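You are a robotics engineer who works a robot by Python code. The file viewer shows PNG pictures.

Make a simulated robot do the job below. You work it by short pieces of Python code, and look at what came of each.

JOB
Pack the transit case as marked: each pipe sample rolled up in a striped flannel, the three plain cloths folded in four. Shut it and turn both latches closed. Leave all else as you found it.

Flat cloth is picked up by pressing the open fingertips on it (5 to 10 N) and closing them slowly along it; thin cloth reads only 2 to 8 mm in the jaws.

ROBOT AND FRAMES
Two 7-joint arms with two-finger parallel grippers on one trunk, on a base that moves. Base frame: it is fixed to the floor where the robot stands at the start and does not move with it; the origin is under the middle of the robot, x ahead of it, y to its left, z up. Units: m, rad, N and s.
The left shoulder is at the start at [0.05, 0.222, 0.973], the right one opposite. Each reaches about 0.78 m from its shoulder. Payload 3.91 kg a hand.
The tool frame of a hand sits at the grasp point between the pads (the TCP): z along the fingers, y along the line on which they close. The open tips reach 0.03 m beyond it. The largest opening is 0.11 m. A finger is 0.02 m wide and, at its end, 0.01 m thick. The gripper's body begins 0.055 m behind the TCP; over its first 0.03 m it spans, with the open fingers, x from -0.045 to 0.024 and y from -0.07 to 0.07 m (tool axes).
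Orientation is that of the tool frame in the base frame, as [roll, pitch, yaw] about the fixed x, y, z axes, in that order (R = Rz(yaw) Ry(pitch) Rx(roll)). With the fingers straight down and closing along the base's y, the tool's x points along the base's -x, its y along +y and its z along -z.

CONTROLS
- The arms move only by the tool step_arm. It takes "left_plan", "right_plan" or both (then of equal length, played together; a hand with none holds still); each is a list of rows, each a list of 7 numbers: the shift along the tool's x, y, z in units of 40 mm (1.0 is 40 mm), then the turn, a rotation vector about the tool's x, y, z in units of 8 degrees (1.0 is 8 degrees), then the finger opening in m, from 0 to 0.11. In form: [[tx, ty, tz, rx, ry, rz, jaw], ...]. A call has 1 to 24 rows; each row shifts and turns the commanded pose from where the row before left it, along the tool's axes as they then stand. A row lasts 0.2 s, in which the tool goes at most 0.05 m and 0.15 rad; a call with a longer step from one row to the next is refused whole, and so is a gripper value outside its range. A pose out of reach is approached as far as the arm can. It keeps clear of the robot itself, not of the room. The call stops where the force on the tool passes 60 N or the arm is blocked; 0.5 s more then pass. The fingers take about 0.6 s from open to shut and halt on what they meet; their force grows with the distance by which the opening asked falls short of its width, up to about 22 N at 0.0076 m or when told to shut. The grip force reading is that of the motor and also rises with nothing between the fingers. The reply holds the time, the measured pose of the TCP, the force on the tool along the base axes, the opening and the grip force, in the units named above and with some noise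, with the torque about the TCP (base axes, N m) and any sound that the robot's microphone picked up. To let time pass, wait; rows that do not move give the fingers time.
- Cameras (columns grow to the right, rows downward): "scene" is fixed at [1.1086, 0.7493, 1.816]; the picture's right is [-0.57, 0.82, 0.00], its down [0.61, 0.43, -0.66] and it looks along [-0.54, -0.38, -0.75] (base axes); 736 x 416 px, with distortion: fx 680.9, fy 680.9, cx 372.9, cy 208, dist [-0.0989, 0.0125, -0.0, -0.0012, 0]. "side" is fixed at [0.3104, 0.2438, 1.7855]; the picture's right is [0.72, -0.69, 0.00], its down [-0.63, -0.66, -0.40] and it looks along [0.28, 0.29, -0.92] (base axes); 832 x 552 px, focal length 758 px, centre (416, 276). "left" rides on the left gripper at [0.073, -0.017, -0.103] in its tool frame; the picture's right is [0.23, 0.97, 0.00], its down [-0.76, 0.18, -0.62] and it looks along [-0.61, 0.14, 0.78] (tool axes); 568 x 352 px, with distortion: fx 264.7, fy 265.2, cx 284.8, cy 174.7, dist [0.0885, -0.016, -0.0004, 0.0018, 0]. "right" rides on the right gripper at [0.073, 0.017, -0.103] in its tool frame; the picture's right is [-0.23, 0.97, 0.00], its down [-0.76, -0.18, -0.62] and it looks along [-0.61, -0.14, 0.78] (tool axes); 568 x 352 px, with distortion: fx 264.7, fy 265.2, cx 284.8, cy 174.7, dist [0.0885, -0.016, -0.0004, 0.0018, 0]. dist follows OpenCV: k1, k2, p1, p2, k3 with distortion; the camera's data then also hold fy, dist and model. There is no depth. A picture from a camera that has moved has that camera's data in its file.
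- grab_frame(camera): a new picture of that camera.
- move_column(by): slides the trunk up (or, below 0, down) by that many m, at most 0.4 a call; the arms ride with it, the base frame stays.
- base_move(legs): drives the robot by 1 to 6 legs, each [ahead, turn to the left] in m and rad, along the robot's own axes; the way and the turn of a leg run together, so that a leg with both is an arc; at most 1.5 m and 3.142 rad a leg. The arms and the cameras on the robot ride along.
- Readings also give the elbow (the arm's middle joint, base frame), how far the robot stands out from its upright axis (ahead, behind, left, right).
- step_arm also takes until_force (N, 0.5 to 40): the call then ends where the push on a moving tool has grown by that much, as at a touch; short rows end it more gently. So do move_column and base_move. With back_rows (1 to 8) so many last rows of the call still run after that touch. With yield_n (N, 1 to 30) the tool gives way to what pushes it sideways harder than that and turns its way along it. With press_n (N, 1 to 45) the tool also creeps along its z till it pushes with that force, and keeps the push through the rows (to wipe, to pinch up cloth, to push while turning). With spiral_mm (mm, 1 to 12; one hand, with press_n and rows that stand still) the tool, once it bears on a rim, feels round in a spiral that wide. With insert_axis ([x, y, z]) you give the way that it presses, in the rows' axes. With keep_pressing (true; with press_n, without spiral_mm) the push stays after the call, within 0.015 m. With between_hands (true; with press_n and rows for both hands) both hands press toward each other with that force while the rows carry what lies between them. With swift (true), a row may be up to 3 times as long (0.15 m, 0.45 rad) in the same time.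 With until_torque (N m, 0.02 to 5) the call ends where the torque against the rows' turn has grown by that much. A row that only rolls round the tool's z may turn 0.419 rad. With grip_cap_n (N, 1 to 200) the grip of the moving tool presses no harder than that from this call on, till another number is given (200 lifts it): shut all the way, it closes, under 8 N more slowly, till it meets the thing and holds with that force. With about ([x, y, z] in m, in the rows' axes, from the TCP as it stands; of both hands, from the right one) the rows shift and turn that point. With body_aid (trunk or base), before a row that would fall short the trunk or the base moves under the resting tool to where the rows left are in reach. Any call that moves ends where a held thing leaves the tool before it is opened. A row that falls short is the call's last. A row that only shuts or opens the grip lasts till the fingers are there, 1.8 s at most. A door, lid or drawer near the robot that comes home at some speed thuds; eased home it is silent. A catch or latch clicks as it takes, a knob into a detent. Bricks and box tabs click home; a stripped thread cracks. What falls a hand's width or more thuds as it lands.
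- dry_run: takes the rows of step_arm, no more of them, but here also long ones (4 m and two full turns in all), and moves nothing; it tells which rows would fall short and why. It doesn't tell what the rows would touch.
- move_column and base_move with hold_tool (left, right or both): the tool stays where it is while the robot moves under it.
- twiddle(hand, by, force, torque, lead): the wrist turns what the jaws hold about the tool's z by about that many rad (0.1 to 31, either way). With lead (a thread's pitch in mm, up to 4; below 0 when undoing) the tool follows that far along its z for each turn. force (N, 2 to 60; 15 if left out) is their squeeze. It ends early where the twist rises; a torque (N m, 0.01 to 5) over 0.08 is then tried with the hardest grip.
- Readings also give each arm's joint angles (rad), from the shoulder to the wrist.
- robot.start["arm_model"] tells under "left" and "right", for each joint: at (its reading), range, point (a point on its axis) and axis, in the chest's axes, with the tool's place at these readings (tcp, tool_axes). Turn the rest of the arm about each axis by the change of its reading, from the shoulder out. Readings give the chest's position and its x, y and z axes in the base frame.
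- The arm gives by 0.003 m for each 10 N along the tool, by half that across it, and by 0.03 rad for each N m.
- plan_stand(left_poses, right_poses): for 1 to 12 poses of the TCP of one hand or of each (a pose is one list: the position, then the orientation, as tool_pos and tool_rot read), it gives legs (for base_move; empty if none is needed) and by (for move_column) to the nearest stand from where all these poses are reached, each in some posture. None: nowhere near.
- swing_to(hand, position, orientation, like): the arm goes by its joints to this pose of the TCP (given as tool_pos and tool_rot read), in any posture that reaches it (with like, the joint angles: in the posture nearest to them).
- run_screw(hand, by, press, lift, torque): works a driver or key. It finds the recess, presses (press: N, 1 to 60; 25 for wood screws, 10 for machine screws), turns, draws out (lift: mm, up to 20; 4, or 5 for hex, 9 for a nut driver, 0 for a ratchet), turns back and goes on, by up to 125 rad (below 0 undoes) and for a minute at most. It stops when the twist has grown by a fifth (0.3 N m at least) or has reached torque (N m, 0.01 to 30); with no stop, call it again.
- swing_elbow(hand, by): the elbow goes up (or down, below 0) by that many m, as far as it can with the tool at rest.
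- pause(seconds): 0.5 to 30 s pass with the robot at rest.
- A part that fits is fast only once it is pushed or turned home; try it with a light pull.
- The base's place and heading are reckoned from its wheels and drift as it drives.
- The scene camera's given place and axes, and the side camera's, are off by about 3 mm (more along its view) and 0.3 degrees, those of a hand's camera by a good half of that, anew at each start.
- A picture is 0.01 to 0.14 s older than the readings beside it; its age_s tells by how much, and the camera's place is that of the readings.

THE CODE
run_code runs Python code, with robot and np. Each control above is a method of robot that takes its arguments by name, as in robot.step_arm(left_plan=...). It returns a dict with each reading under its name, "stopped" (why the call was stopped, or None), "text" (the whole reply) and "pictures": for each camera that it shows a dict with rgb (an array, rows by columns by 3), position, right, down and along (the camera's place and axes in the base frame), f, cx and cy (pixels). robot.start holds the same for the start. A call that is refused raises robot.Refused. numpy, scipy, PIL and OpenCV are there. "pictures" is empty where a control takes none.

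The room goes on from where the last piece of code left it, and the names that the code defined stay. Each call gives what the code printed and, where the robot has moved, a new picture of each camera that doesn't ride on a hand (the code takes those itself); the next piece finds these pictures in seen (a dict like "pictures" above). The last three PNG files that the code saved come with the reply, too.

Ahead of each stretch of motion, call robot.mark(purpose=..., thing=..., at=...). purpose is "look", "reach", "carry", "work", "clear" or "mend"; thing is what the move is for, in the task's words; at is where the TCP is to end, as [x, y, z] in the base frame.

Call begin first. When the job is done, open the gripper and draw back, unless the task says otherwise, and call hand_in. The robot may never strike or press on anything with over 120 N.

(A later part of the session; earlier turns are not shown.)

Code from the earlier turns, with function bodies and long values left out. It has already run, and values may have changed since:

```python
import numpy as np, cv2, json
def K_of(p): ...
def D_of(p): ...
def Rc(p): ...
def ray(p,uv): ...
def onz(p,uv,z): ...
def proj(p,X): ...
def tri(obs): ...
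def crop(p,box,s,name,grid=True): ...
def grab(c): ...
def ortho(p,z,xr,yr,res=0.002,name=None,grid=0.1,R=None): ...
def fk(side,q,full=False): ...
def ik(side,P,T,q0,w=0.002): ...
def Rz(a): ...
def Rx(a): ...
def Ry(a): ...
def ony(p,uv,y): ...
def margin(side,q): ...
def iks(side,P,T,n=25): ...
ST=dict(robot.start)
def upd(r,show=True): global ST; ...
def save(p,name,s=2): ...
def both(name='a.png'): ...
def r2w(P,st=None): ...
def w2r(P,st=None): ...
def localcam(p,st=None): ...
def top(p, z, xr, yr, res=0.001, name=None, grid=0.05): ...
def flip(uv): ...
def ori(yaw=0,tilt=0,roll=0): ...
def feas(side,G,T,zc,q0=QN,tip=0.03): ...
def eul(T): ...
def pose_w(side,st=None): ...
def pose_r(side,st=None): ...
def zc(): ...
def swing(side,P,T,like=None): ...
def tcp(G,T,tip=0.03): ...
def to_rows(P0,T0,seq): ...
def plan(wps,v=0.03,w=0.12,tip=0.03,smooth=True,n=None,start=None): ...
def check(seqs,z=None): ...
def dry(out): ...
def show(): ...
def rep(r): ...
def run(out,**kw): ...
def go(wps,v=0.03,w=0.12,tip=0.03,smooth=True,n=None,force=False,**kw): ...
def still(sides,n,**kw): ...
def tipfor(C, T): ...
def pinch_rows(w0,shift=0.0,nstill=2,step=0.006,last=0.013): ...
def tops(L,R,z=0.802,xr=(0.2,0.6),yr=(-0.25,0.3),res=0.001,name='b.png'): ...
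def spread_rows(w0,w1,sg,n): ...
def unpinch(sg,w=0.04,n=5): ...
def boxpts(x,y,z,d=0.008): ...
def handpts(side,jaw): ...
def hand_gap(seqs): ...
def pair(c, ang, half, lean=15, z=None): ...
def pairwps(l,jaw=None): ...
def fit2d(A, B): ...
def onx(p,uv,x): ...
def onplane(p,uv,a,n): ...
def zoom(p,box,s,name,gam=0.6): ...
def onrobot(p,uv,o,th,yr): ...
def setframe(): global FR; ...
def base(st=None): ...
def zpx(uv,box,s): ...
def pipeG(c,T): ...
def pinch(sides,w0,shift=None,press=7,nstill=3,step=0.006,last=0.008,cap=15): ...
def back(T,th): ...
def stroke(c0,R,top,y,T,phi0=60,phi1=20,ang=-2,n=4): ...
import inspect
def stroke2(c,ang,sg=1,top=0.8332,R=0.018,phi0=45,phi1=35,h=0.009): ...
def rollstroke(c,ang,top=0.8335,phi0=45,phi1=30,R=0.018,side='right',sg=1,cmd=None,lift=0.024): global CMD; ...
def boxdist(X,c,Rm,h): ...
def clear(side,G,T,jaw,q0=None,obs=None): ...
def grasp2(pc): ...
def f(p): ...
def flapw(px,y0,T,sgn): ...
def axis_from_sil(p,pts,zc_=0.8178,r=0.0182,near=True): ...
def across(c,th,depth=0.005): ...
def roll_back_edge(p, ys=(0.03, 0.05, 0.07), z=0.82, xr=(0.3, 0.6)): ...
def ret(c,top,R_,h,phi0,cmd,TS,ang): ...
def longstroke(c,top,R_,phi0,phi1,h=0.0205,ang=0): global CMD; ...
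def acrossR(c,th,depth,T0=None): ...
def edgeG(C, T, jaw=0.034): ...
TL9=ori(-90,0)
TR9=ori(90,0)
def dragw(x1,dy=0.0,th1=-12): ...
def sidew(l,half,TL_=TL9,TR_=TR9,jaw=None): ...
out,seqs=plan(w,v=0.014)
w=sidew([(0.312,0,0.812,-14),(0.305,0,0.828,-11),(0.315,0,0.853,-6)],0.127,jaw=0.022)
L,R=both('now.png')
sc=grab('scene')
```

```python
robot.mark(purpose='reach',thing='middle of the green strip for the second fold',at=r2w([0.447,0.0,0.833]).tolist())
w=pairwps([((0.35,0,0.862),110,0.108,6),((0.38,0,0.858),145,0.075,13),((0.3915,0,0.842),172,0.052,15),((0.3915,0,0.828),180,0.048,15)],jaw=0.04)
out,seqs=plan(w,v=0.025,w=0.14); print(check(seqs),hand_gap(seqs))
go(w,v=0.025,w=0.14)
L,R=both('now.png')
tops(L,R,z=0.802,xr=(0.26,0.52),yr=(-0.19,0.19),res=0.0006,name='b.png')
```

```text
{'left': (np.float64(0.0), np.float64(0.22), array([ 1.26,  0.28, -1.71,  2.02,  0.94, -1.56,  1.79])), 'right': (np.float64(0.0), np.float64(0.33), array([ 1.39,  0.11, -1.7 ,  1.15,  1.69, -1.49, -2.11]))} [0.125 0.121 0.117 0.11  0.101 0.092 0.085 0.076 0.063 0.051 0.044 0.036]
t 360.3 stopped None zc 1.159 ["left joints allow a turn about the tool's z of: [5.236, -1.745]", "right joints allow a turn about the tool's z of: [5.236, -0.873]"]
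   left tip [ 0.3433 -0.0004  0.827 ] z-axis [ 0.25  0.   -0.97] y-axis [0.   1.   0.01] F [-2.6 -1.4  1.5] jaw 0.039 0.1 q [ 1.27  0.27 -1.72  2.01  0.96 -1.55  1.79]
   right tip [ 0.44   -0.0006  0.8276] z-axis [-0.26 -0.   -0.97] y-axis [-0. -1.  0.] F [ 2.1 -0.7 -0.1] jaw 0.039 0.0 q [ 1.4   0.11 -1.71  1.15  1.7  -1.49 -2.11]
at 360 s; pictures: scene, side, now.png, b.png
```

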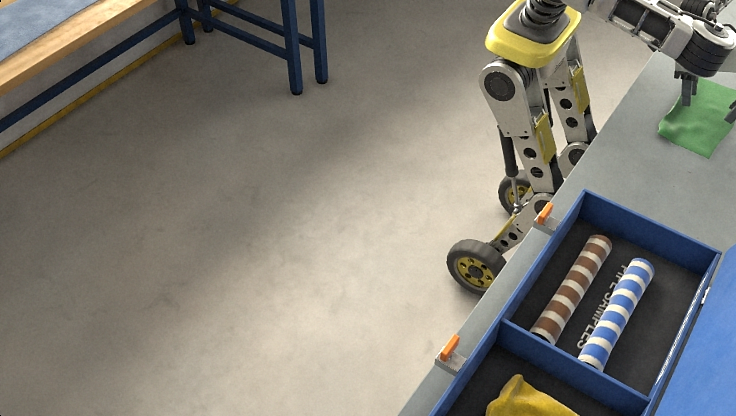

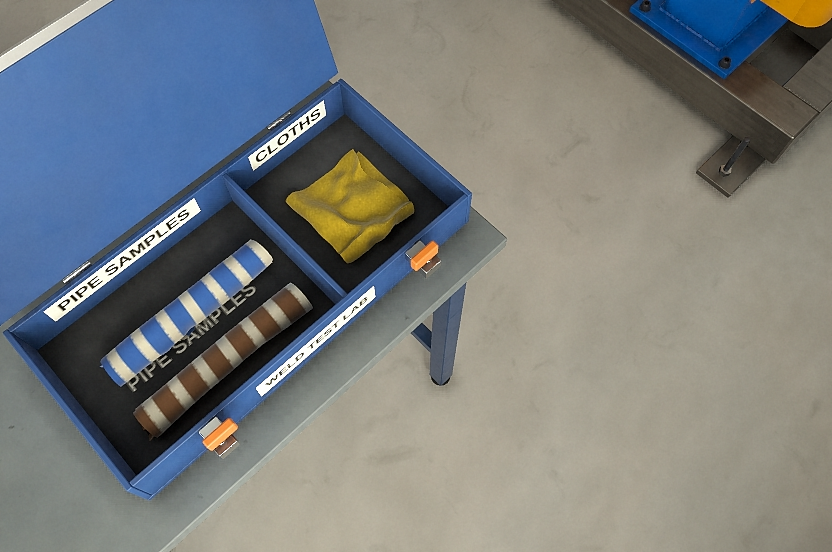

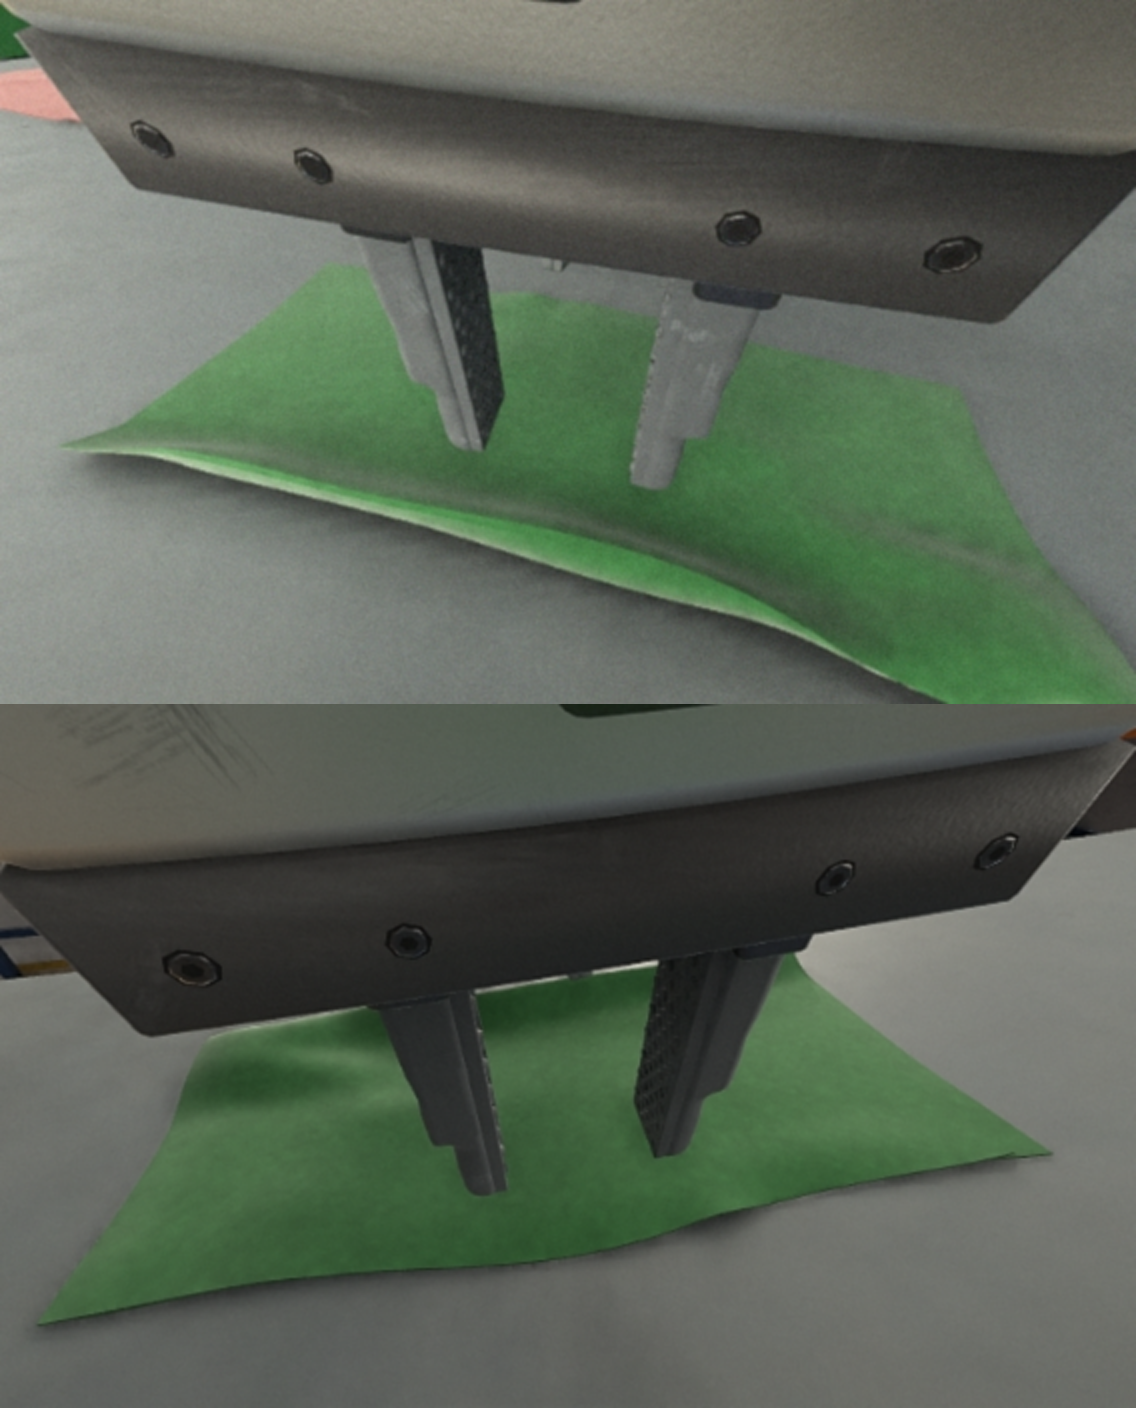

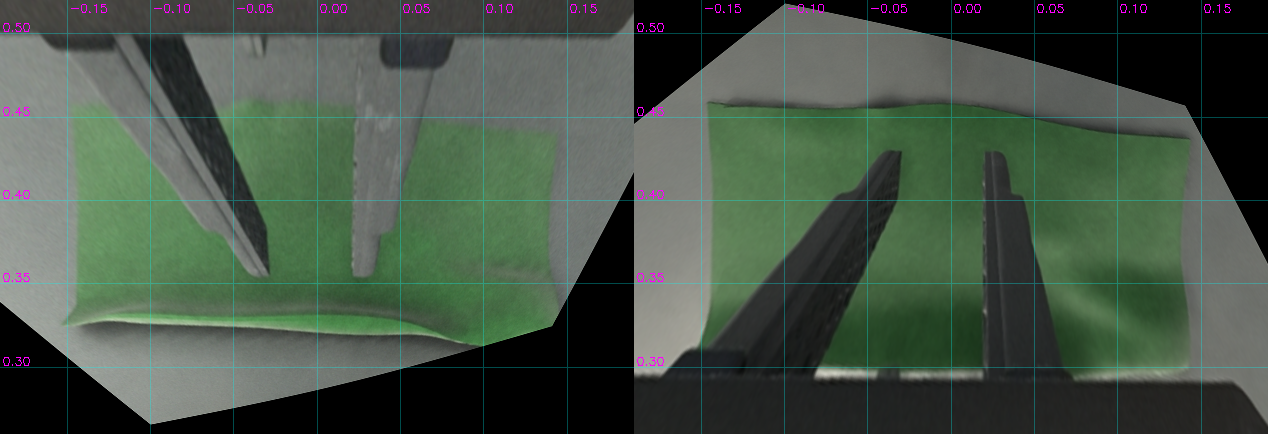

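```python
TN=ori(0,15);TF=ori(180,15)
w={'left':[(tipfor([0.339,0,0.812],TN),TN),(tipfor([0.337,0,0.8065],TN),TN),(tipfor([0.322,0,0.8055],TN),TN),(tipfor([0.3215,0,0.803],TN),TN)],
   'right':[(tipfor([0.448,0,0.807],TF),TF),(tipfor([0.448,0,0.8015],TF),TF),(tipfor([0.448,0,0.8015],TF),TF),(tipfor([0.448,0,0.8015],TF),TF)]}
go(w,v=0.007,smooth=False)
L,R=both('now.png')
tops(L,R,z=0.802,xr=(0.26,0.52),yr=(-0.19,0.19),res=0.0006,name='b.png')
```

```text
t 362.1 stopped None zc 1.159 ["left joints allow a turn about the tool's z of: [5.411, -2.094]", "right joints allow a turn about the tool's z of: [5.236, -0.873]"]
   left tip [0.3304 0.0004 0.8055] z-axis [ 0.26 -0.01 -0.97] y-axis [ 0.    1.   -0.01] F [ 0.1 -0.4  2.1] jaw 0.039 0.0 q [ 1.23  0.27 -1.78  2.03  0.89 -1.52  1.83]
   right tip [0.4385 0.0001 0.8042] z-axis [-0.26  0.   -0.97] y-axis [ 0. -1. -0.] F [ 0.9 -1.9 -0.5] jaw 0.039 0.0 q [ 1.35  0.1  -1.73  1.12  1.67 -1.45 -2.13]
at 362 s; pictures: scene, side, now.png, b.png
```

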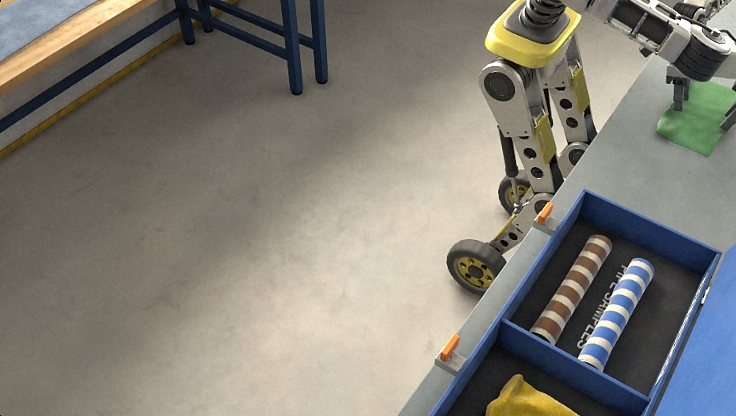

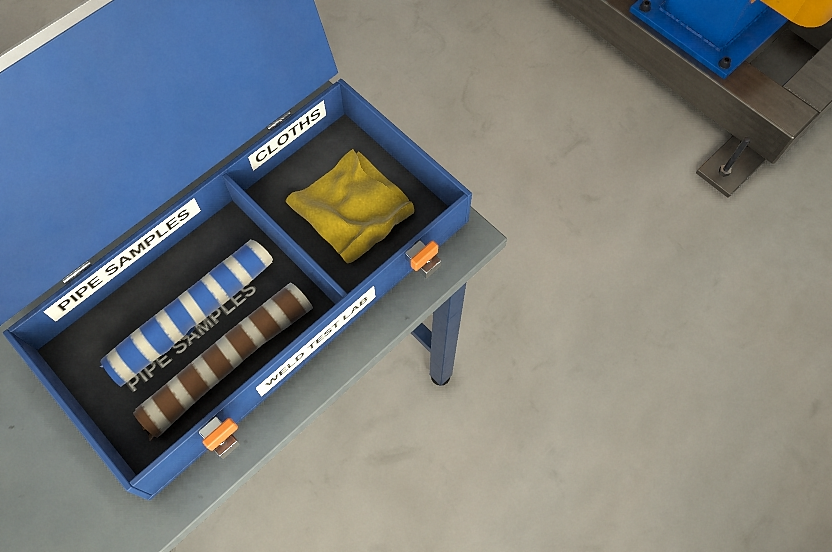

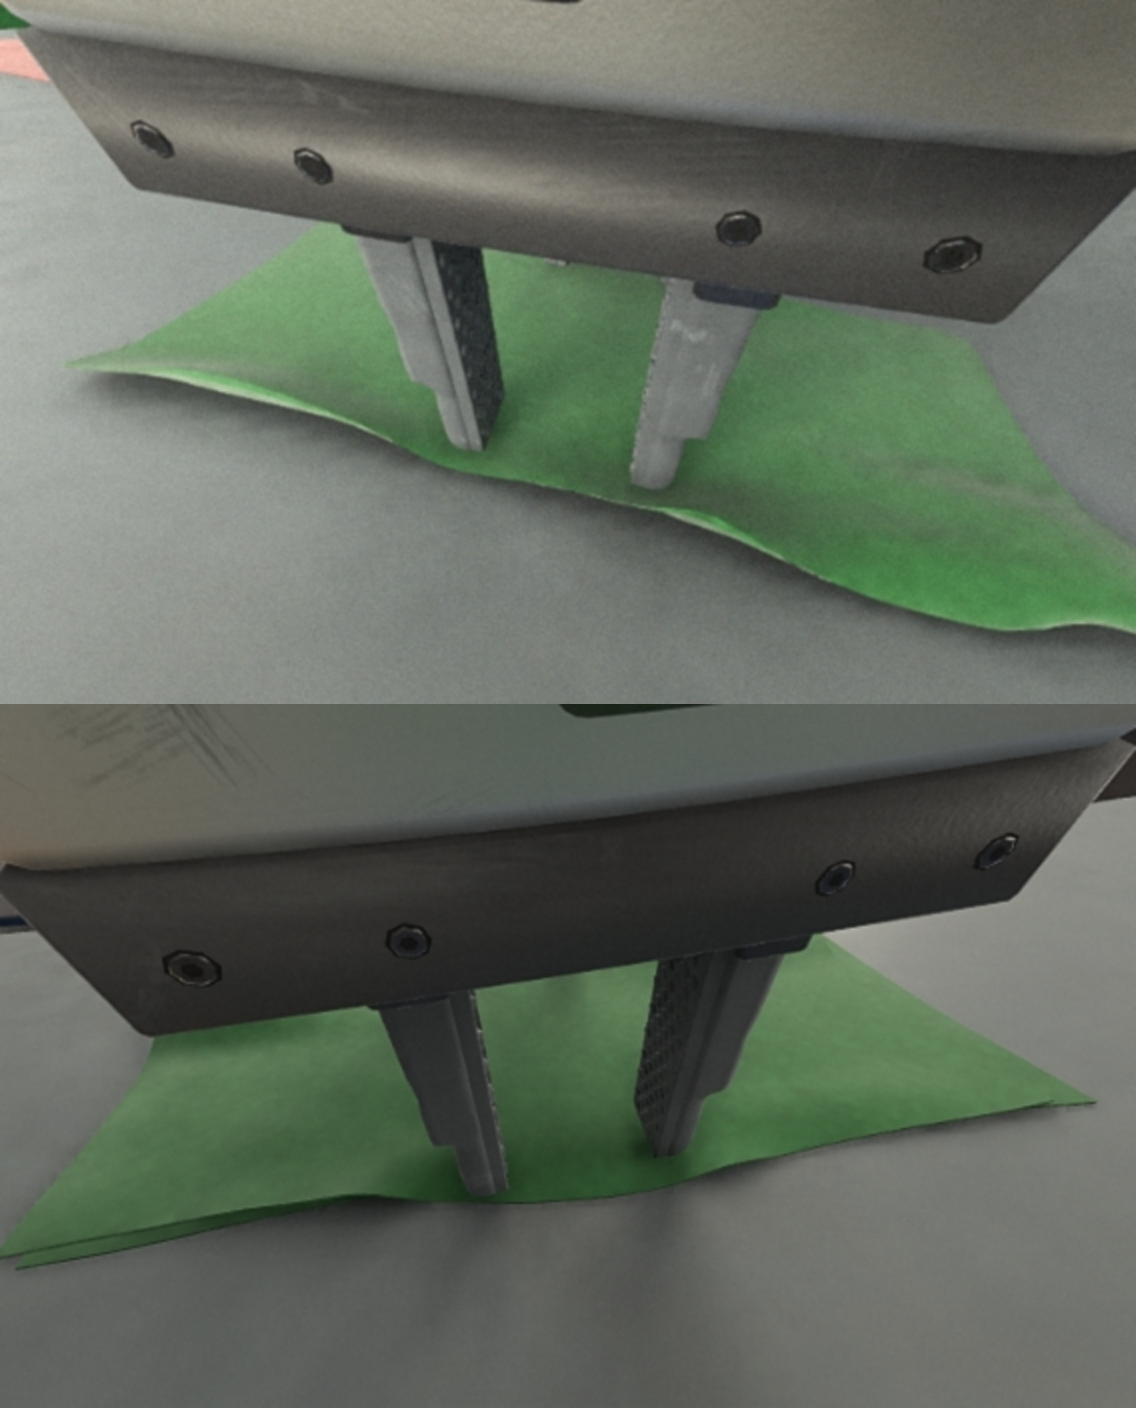

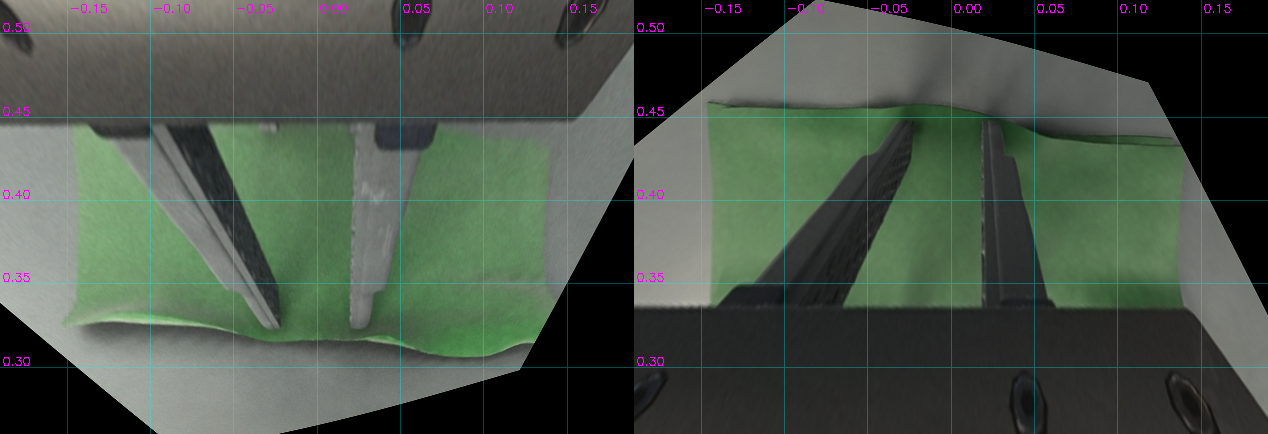

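```python
go({'right':[(tipfor([0.447,0,0.8045],TF),TF),(tipfor([0.4425,0,0.8045],TF),TF),(tipfor([0.4415,0,0.8025],TF),TF)]},v=0.005,smooth=False)
robot.mark(purpose='work',thing='fold the green cloth in four',at=r2w([0.40,-0.06,1.03]).tolist())
pinch(['left','right'],0.039)
L,R=both('now.png')
tops(L,R,z=0.802,xr=(0.26,0.52),yr=(-0.19,0.19),res=0.0006,name='b.png')
```

```text
t 363.0 stopped None zc 1.159 ["right joints allow a turn about the tool's z of: [5.411, -0.873]"]
   left tip [0.3306 0.0004 0.8056] z-axis [ 0.26 -0.   -0.97] y-axis [ 0.  1. -0.] F [-0.  -0.3  2.1] jaw 0.039 0.1 q [ 1.23  0.27 -1.78  2.02  0.89 -1.52  1.83]
   right tip [0.4319 0.0001 0.8047] z-axis [-0.26  0.   -0.97] y-axis [ 0. -1. -0.] F [ 3.3 -1.6 -0.1] jaw 0.039 0.0 q [ 1.35  0.12 -1.73  1.16  1.67 -1.45 -2.1 ]
t 366.4 stopped None zc 1.159 ["left joints allow a turn about the tool's z of: [5.411, -2.094]", "right joints allow a turn about the tool's z of: [5.061, -0.873]"]
   left tip [0.332  0.0001 0.8036] z-axis [ 0.27 -0.   -0.96] y-axis [ 0.  1. -0.] F [-0.6 -0.8  5.3] jaw 0.0085 2.5 q [ 1.23  0.27 -1.78  2.02  0.88 -1.52  1.83]
   right tip [0.4305 0.0005 0.8041] z-axis [-0.26  0.   -0.97] y-axis [-0. -1. -0.] F [ 1.5 -0.9  7.8] jaw 0.0074 2.3 q [ 1.35  0.12 -1.72  1.17  1.66 -1.45 -2.1 ]
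t 367.7 stopped None zc 1.159 ["left joints allow a turn about the tool's z of: [5.411, -2.094]", "right joints allow a turn about the tool's z of: [5.061, -0.873]"]
   left tip [0.3323 0.0003 0.8041] z-axis [ 0.26 -0.   -0.97] y-axis [ 0.  1. -0.] F [ 0.3 -0.5  4.6] jaw 0.0019 12.7 q [ 1.23  0.27 -1.78  2.02  0.89 -1.52  1.83]
   right tip [0.4304 0.0005 0.8042] z-axis [-0.26  0.   -0.97] y-axis [-0. -1. -0.] F [-0.4 -0.2  3.5] jaw 0.0021 13.4 q [ 1.35  0.12 -1.72  1.17  1.66 -1.45 -2.09]
at 368 s; pictures: scene, side, now.png, b.png
```

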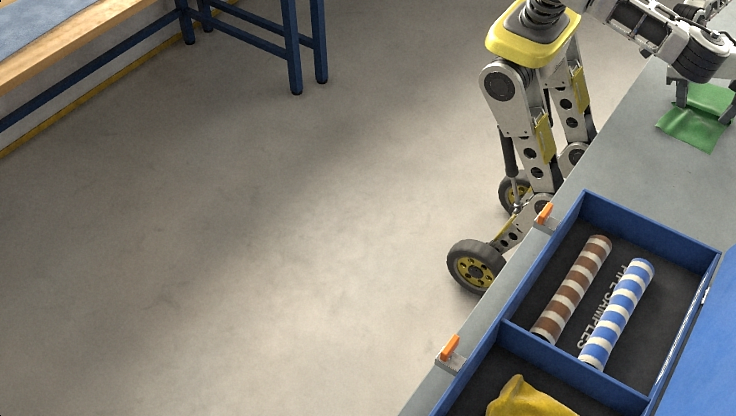

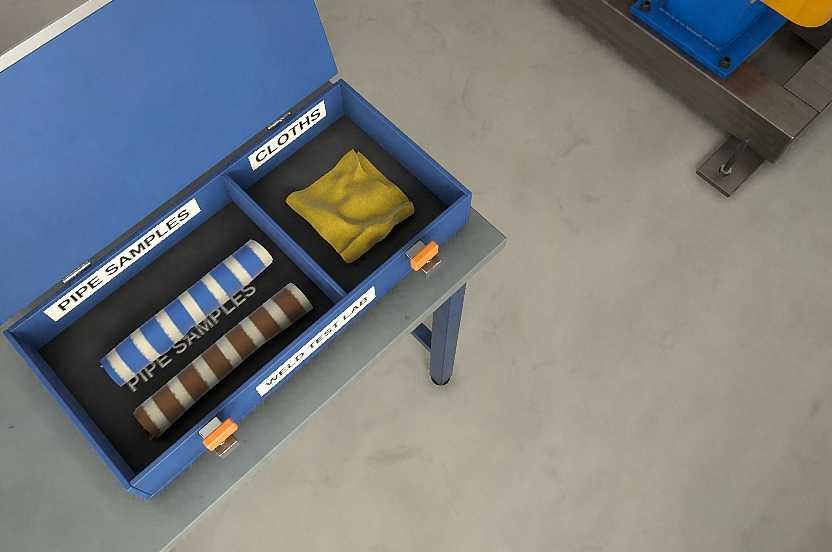

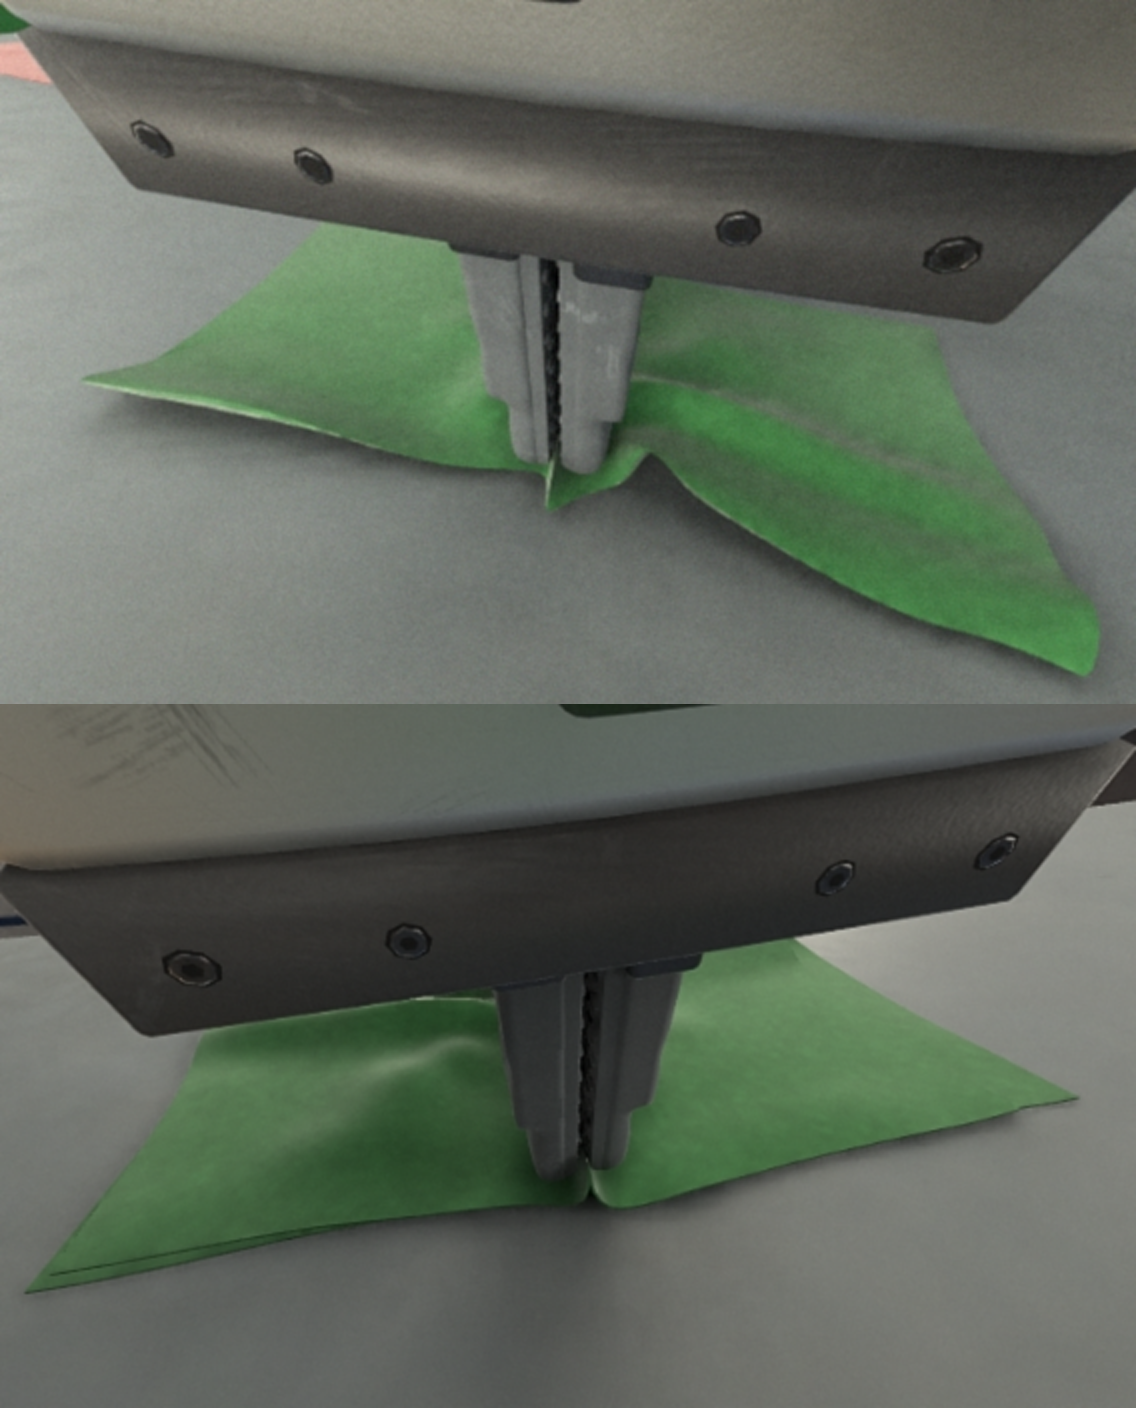

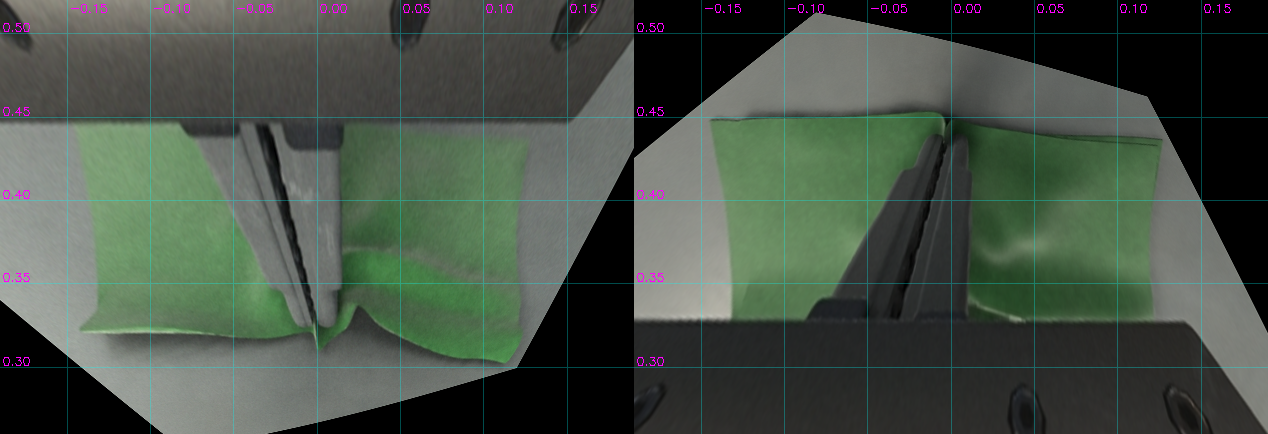

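```python
zoom(R,(250,200,340,270),12,'a.png',gam=0.5)
zoom(L,(235,200,345,270),11,'b.png',gam=0.6)
```

```text
at 368 s; pictures: a.png, b.png
```

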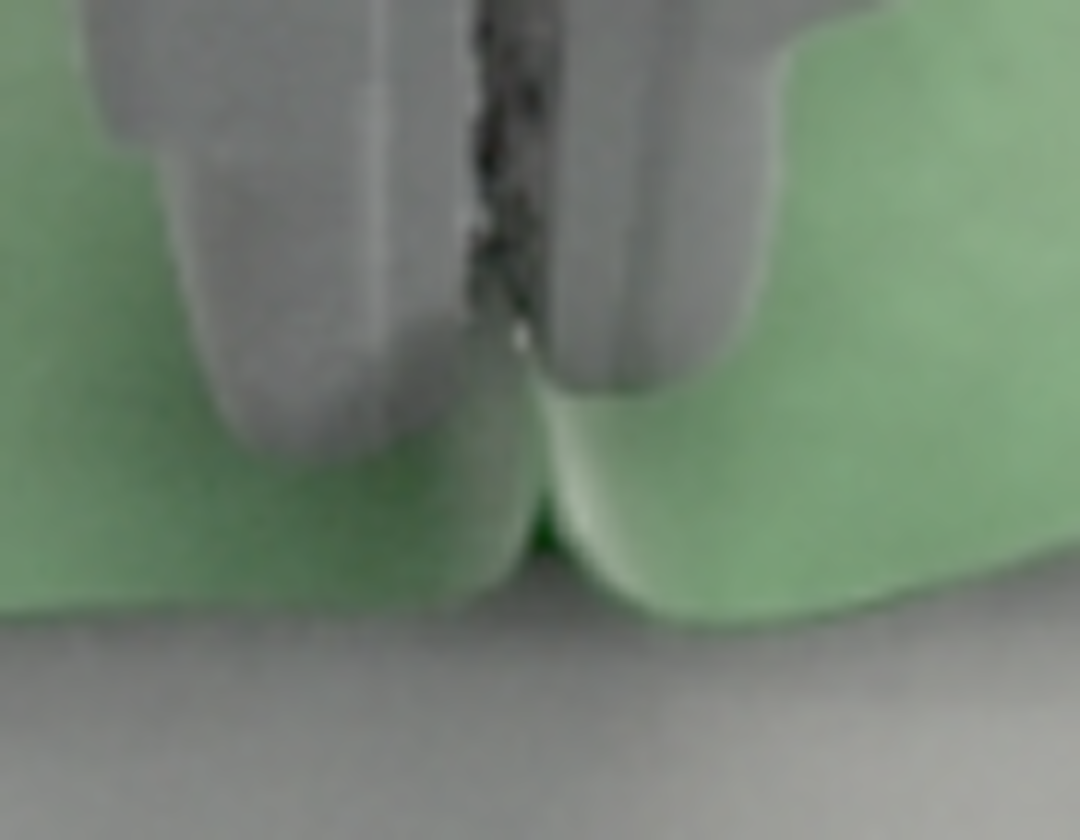

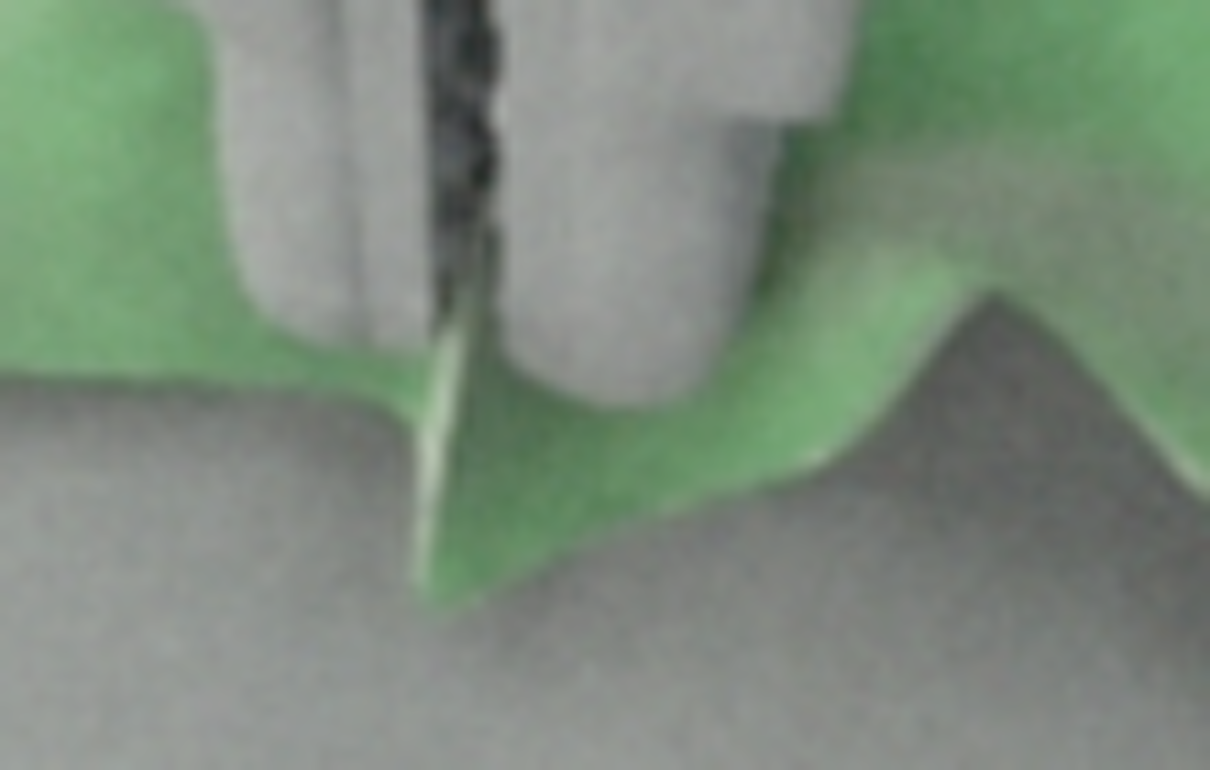

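```python
w=pairwps([((0.3813,0,0.83),180,0.0497,15),((0.383,0,0.89),180,0.0505,15),((0.388,0,0.945),172,0.0505,15),((0.395,0,0.985),130,0.0505,15),((0.40,0,1.01),90,0.0505,15)])
out,seqs=plan(w,v=0.018,w=0.12); print(check(seqs),hand_gap(seqs).min(),len(out['left']))
go(w,v=0.018,w=0.12)
L,R=both('now.png')
sc=grab('scene'); crop(sc,(636,0,736,160),6,'a.png',False)
print(ST['robot x, y, heading'],ST['trunk travel left (down, up)'])
```

```text
{'left': (np.float64(0.0), np.float64(0.31), array([ 1.51,  0.59, -1.28,  1.9 ,  1.67, -1.58, -0.25])), 'right': (np.float64(0.0), np.float64(0.36), array([ 1.76,  0.62, -1.58,  1.9 ,  1.82, -1.37, -0.29]))} 0.038 20
t 372.3 stopped None zc 1.158 ["left joints allow a turn about the tool's z of: [2.618, -3.316]", "right joints allow a turn about the tool's z of: [3.84, -2.618]"]
   left tip [0.3985 0.0509 1.0087] z-axis [ 0.   -0.27 -0.96] y-axis [1. 0. 0.] F [-0.5 -2.9 -0.3] jaw 0.0019 12.9 q [ 1.51  0.59 -1.28  1.91  1.67 -1.57 -0.25]
   right tip [ 0.4008 -0.0499  1.0077] z-axis [-0.01  0.26 -0.97] y-axis [-1.   -0.    0.01] F [ 3.8  0.4 -1.3] jaw 0.0019 13.2 q [ 1.74  0.61 -1.57  1.89  1.82 -1.37 -0.3 ]
[-0.351, 0.3287, 1.689] [-0.401, 0.082]
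at 373 s; pictures: scene, side, now.png, a.png
```

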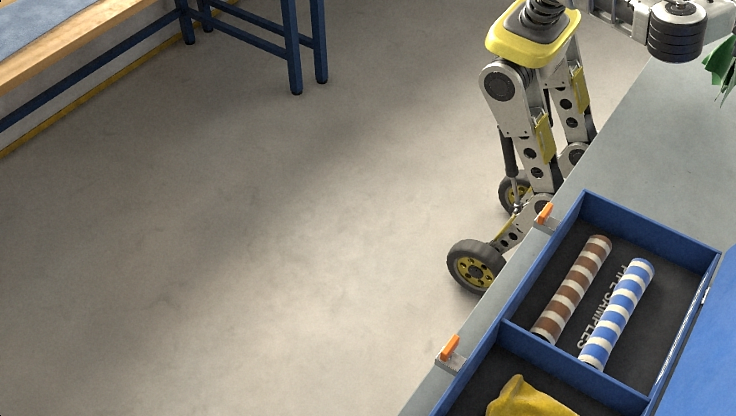

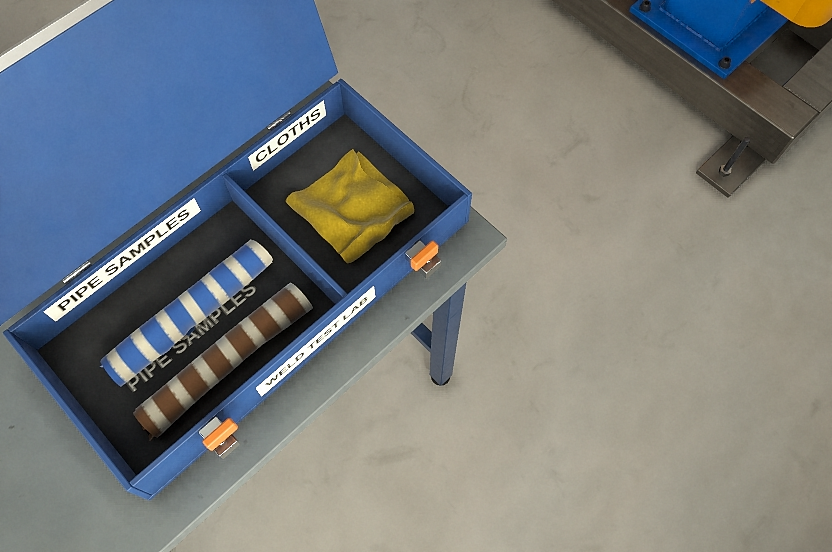

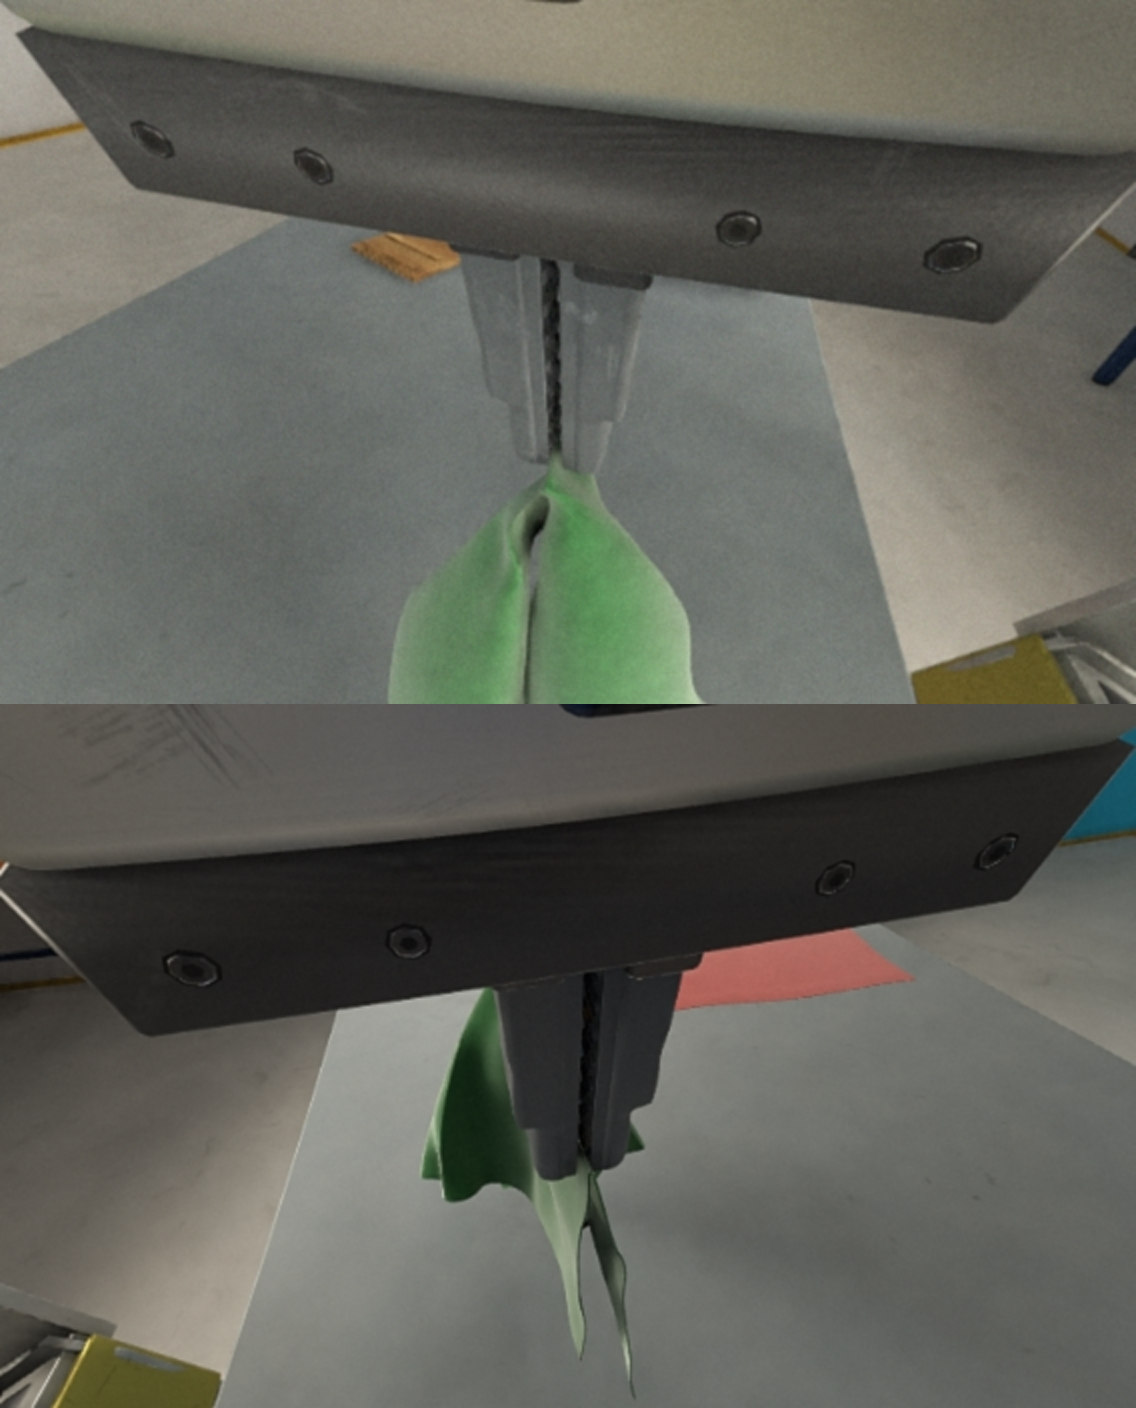

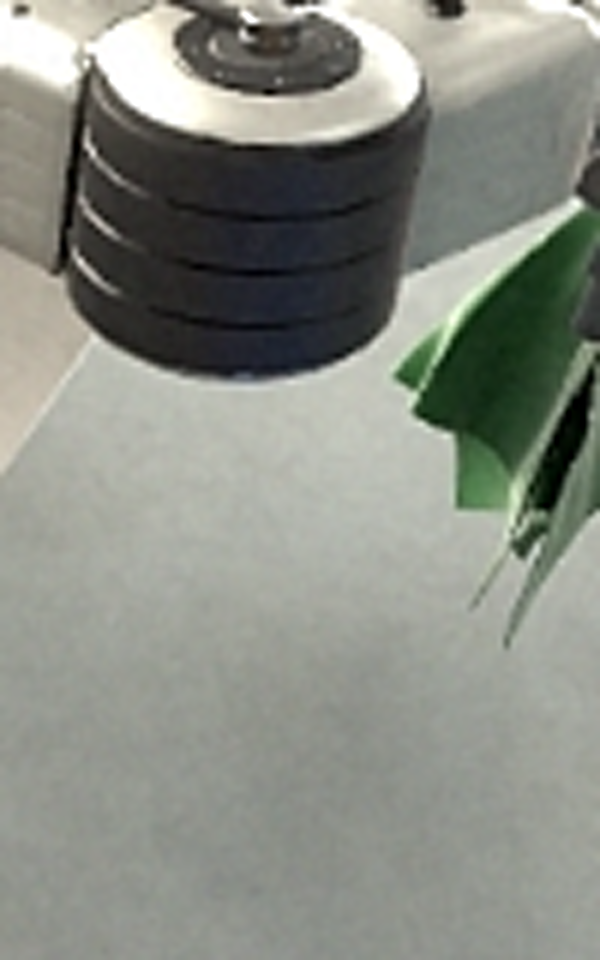

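```python
robot.mark(purpose='carry',thing='green cloth folded in four',at=[0.66,0.66,0.87])
upd(robot.move_column(by=0.06),False)
r=robot.base_move(legs=[[-0.14,0],[0,-1.868],[0.577,0],[0.446,1.86]]); upd(r,False); print(r['stopped'],r['t'],r['robot x, y, heading'])
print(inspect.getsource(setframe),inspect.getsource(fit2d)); setframe(); show()
L,R=both('now.png')
```

```text
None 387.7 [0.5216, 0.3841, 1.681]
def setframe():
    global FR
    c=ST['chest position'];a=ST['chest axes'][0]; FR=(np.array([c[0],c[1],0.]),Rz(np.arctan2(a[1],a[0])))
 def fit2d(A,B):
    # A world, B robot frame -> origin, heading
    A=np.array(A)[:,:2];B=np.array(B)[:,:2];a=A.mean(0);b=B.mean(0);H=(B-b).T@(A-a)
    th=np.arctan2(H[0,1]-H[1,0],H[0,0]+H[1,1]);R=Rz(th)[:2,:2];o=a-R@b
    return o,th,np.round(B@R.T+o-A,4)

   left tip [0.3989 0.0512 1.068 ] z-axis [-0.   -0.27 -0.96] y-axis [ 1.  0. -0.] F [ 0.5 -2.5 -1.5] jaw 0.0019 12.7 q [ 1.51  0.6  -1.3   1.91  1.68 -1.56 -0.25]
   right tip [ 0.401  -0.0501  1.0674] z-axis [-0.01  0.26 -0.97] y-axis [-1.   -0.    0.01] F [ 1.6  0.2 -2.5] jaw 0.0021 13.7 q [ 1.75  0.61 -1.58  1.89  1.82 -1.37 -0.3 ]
at 388 s; pictures: scene, side, now.png
```

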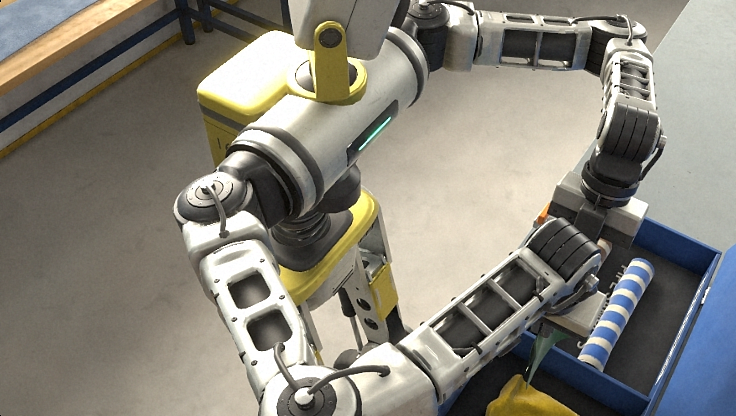

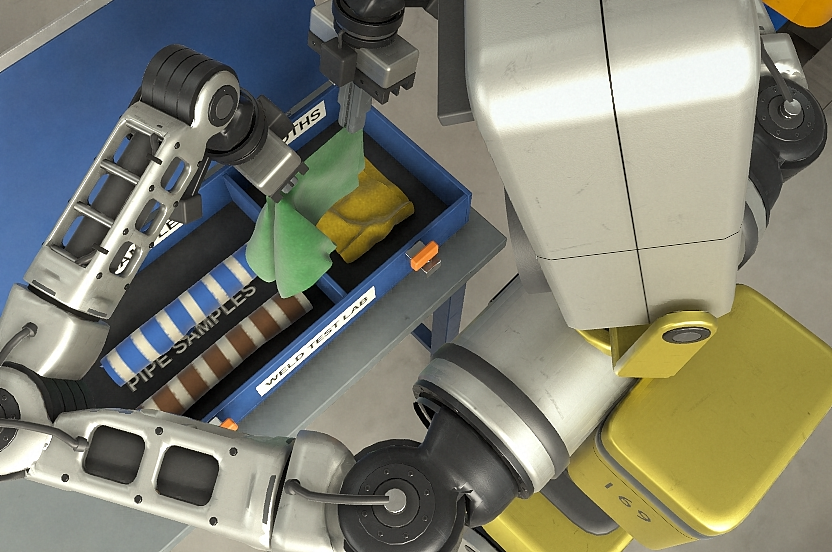

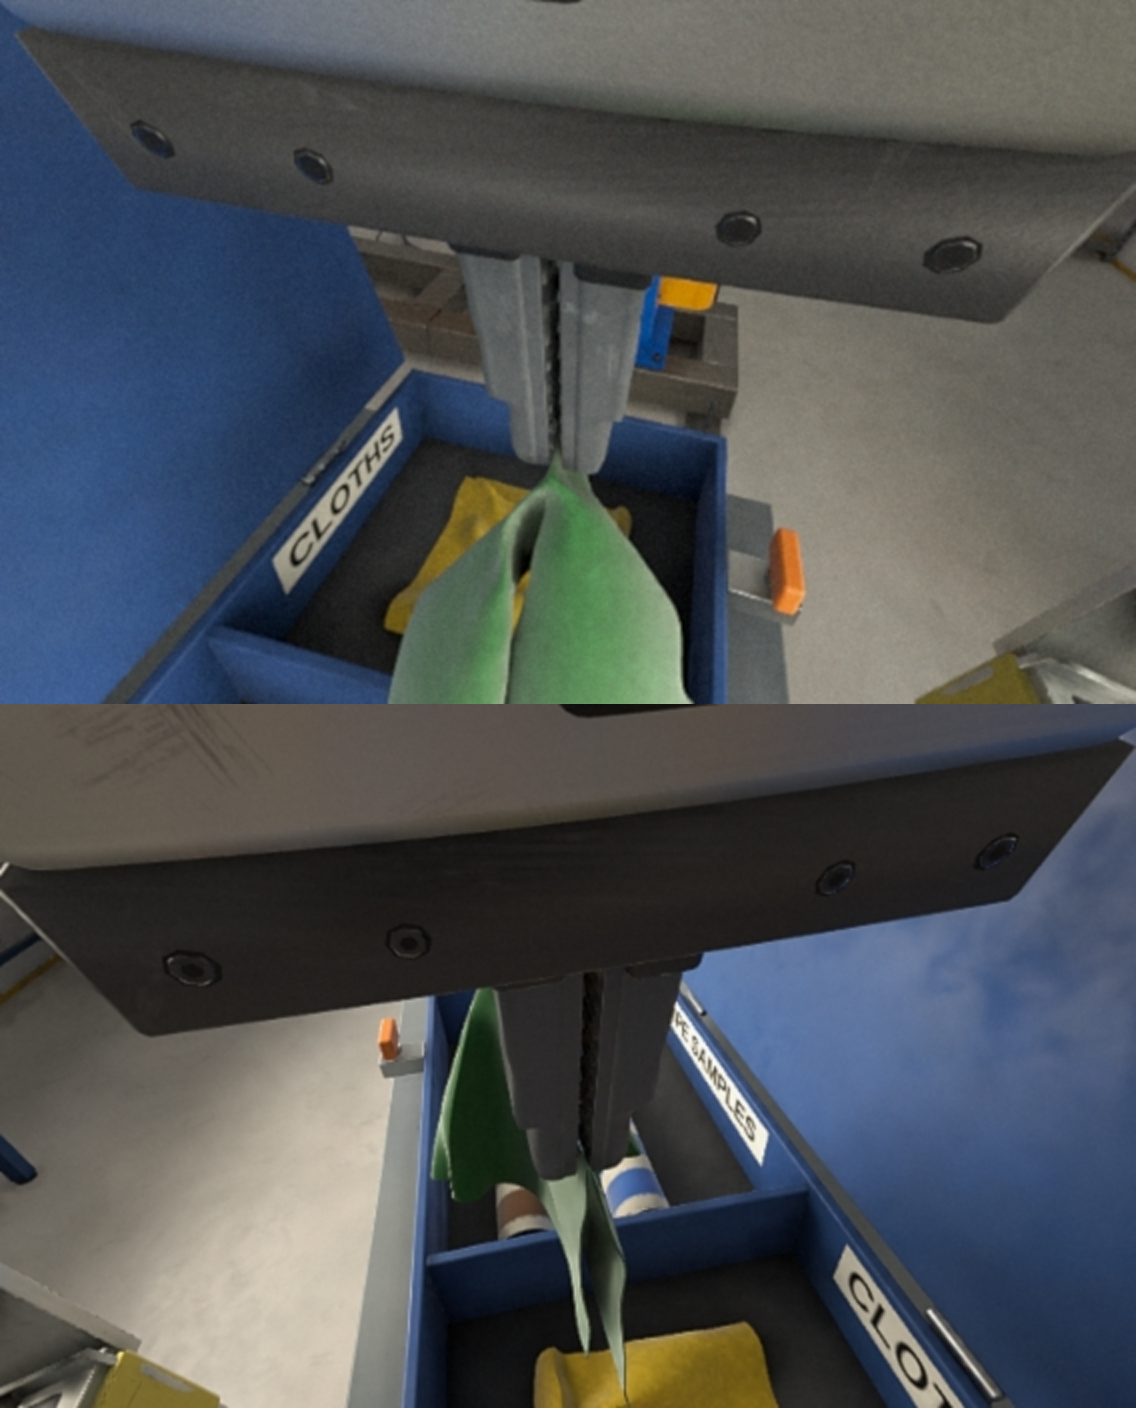

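```python
sd=grab('side'); sc=grab('scene')
crop(sd,(230,100,390,310),5,'a.png')
Ll=localcam(L);Rl=localcam(R)
pts=[onz(Ll,flip(p),0.875) for p in [(412,369),(725,437),(212,628)]]+[onz(Rl,flip(p),0.875) for p in [(808,1187),(428,1255)]]
print(np.round(pts,3))
print('latch',onz(Ll,flip((790,570)),0.915),onz(Rl,flip((387,1035)),0.915))
print('yellow',onz(Ll,[flip(p) for p in [(467,477),(385,628),(630,510)]],0.818).round(3),onz(Rl,[flip(p) for p in [(750,1323),(540,1352)]],0.818).round(3))
```

```text
[[ 0.58  -0.185  0.875]
 [ 0.305 -0.177  0.875]
 [ 0.579  0.046  0.875]
 [ 0.581  0.048  0.875]
 [ 0.323  0.063  0.875]]
latch [ 0.2829 -0.0391  0.915 ] [0.2975 0.2705 0.915 ]
yellow [[ 0.509 -0.127  0.818]
 [ 0.513  0.002  0.818]
 [ 0.369 -0.131  0.818]] [[ 0.519 -0.001  0.818]
 [ 0.382  0.014  0.818]]
at 390 s; pictures: a.png
```

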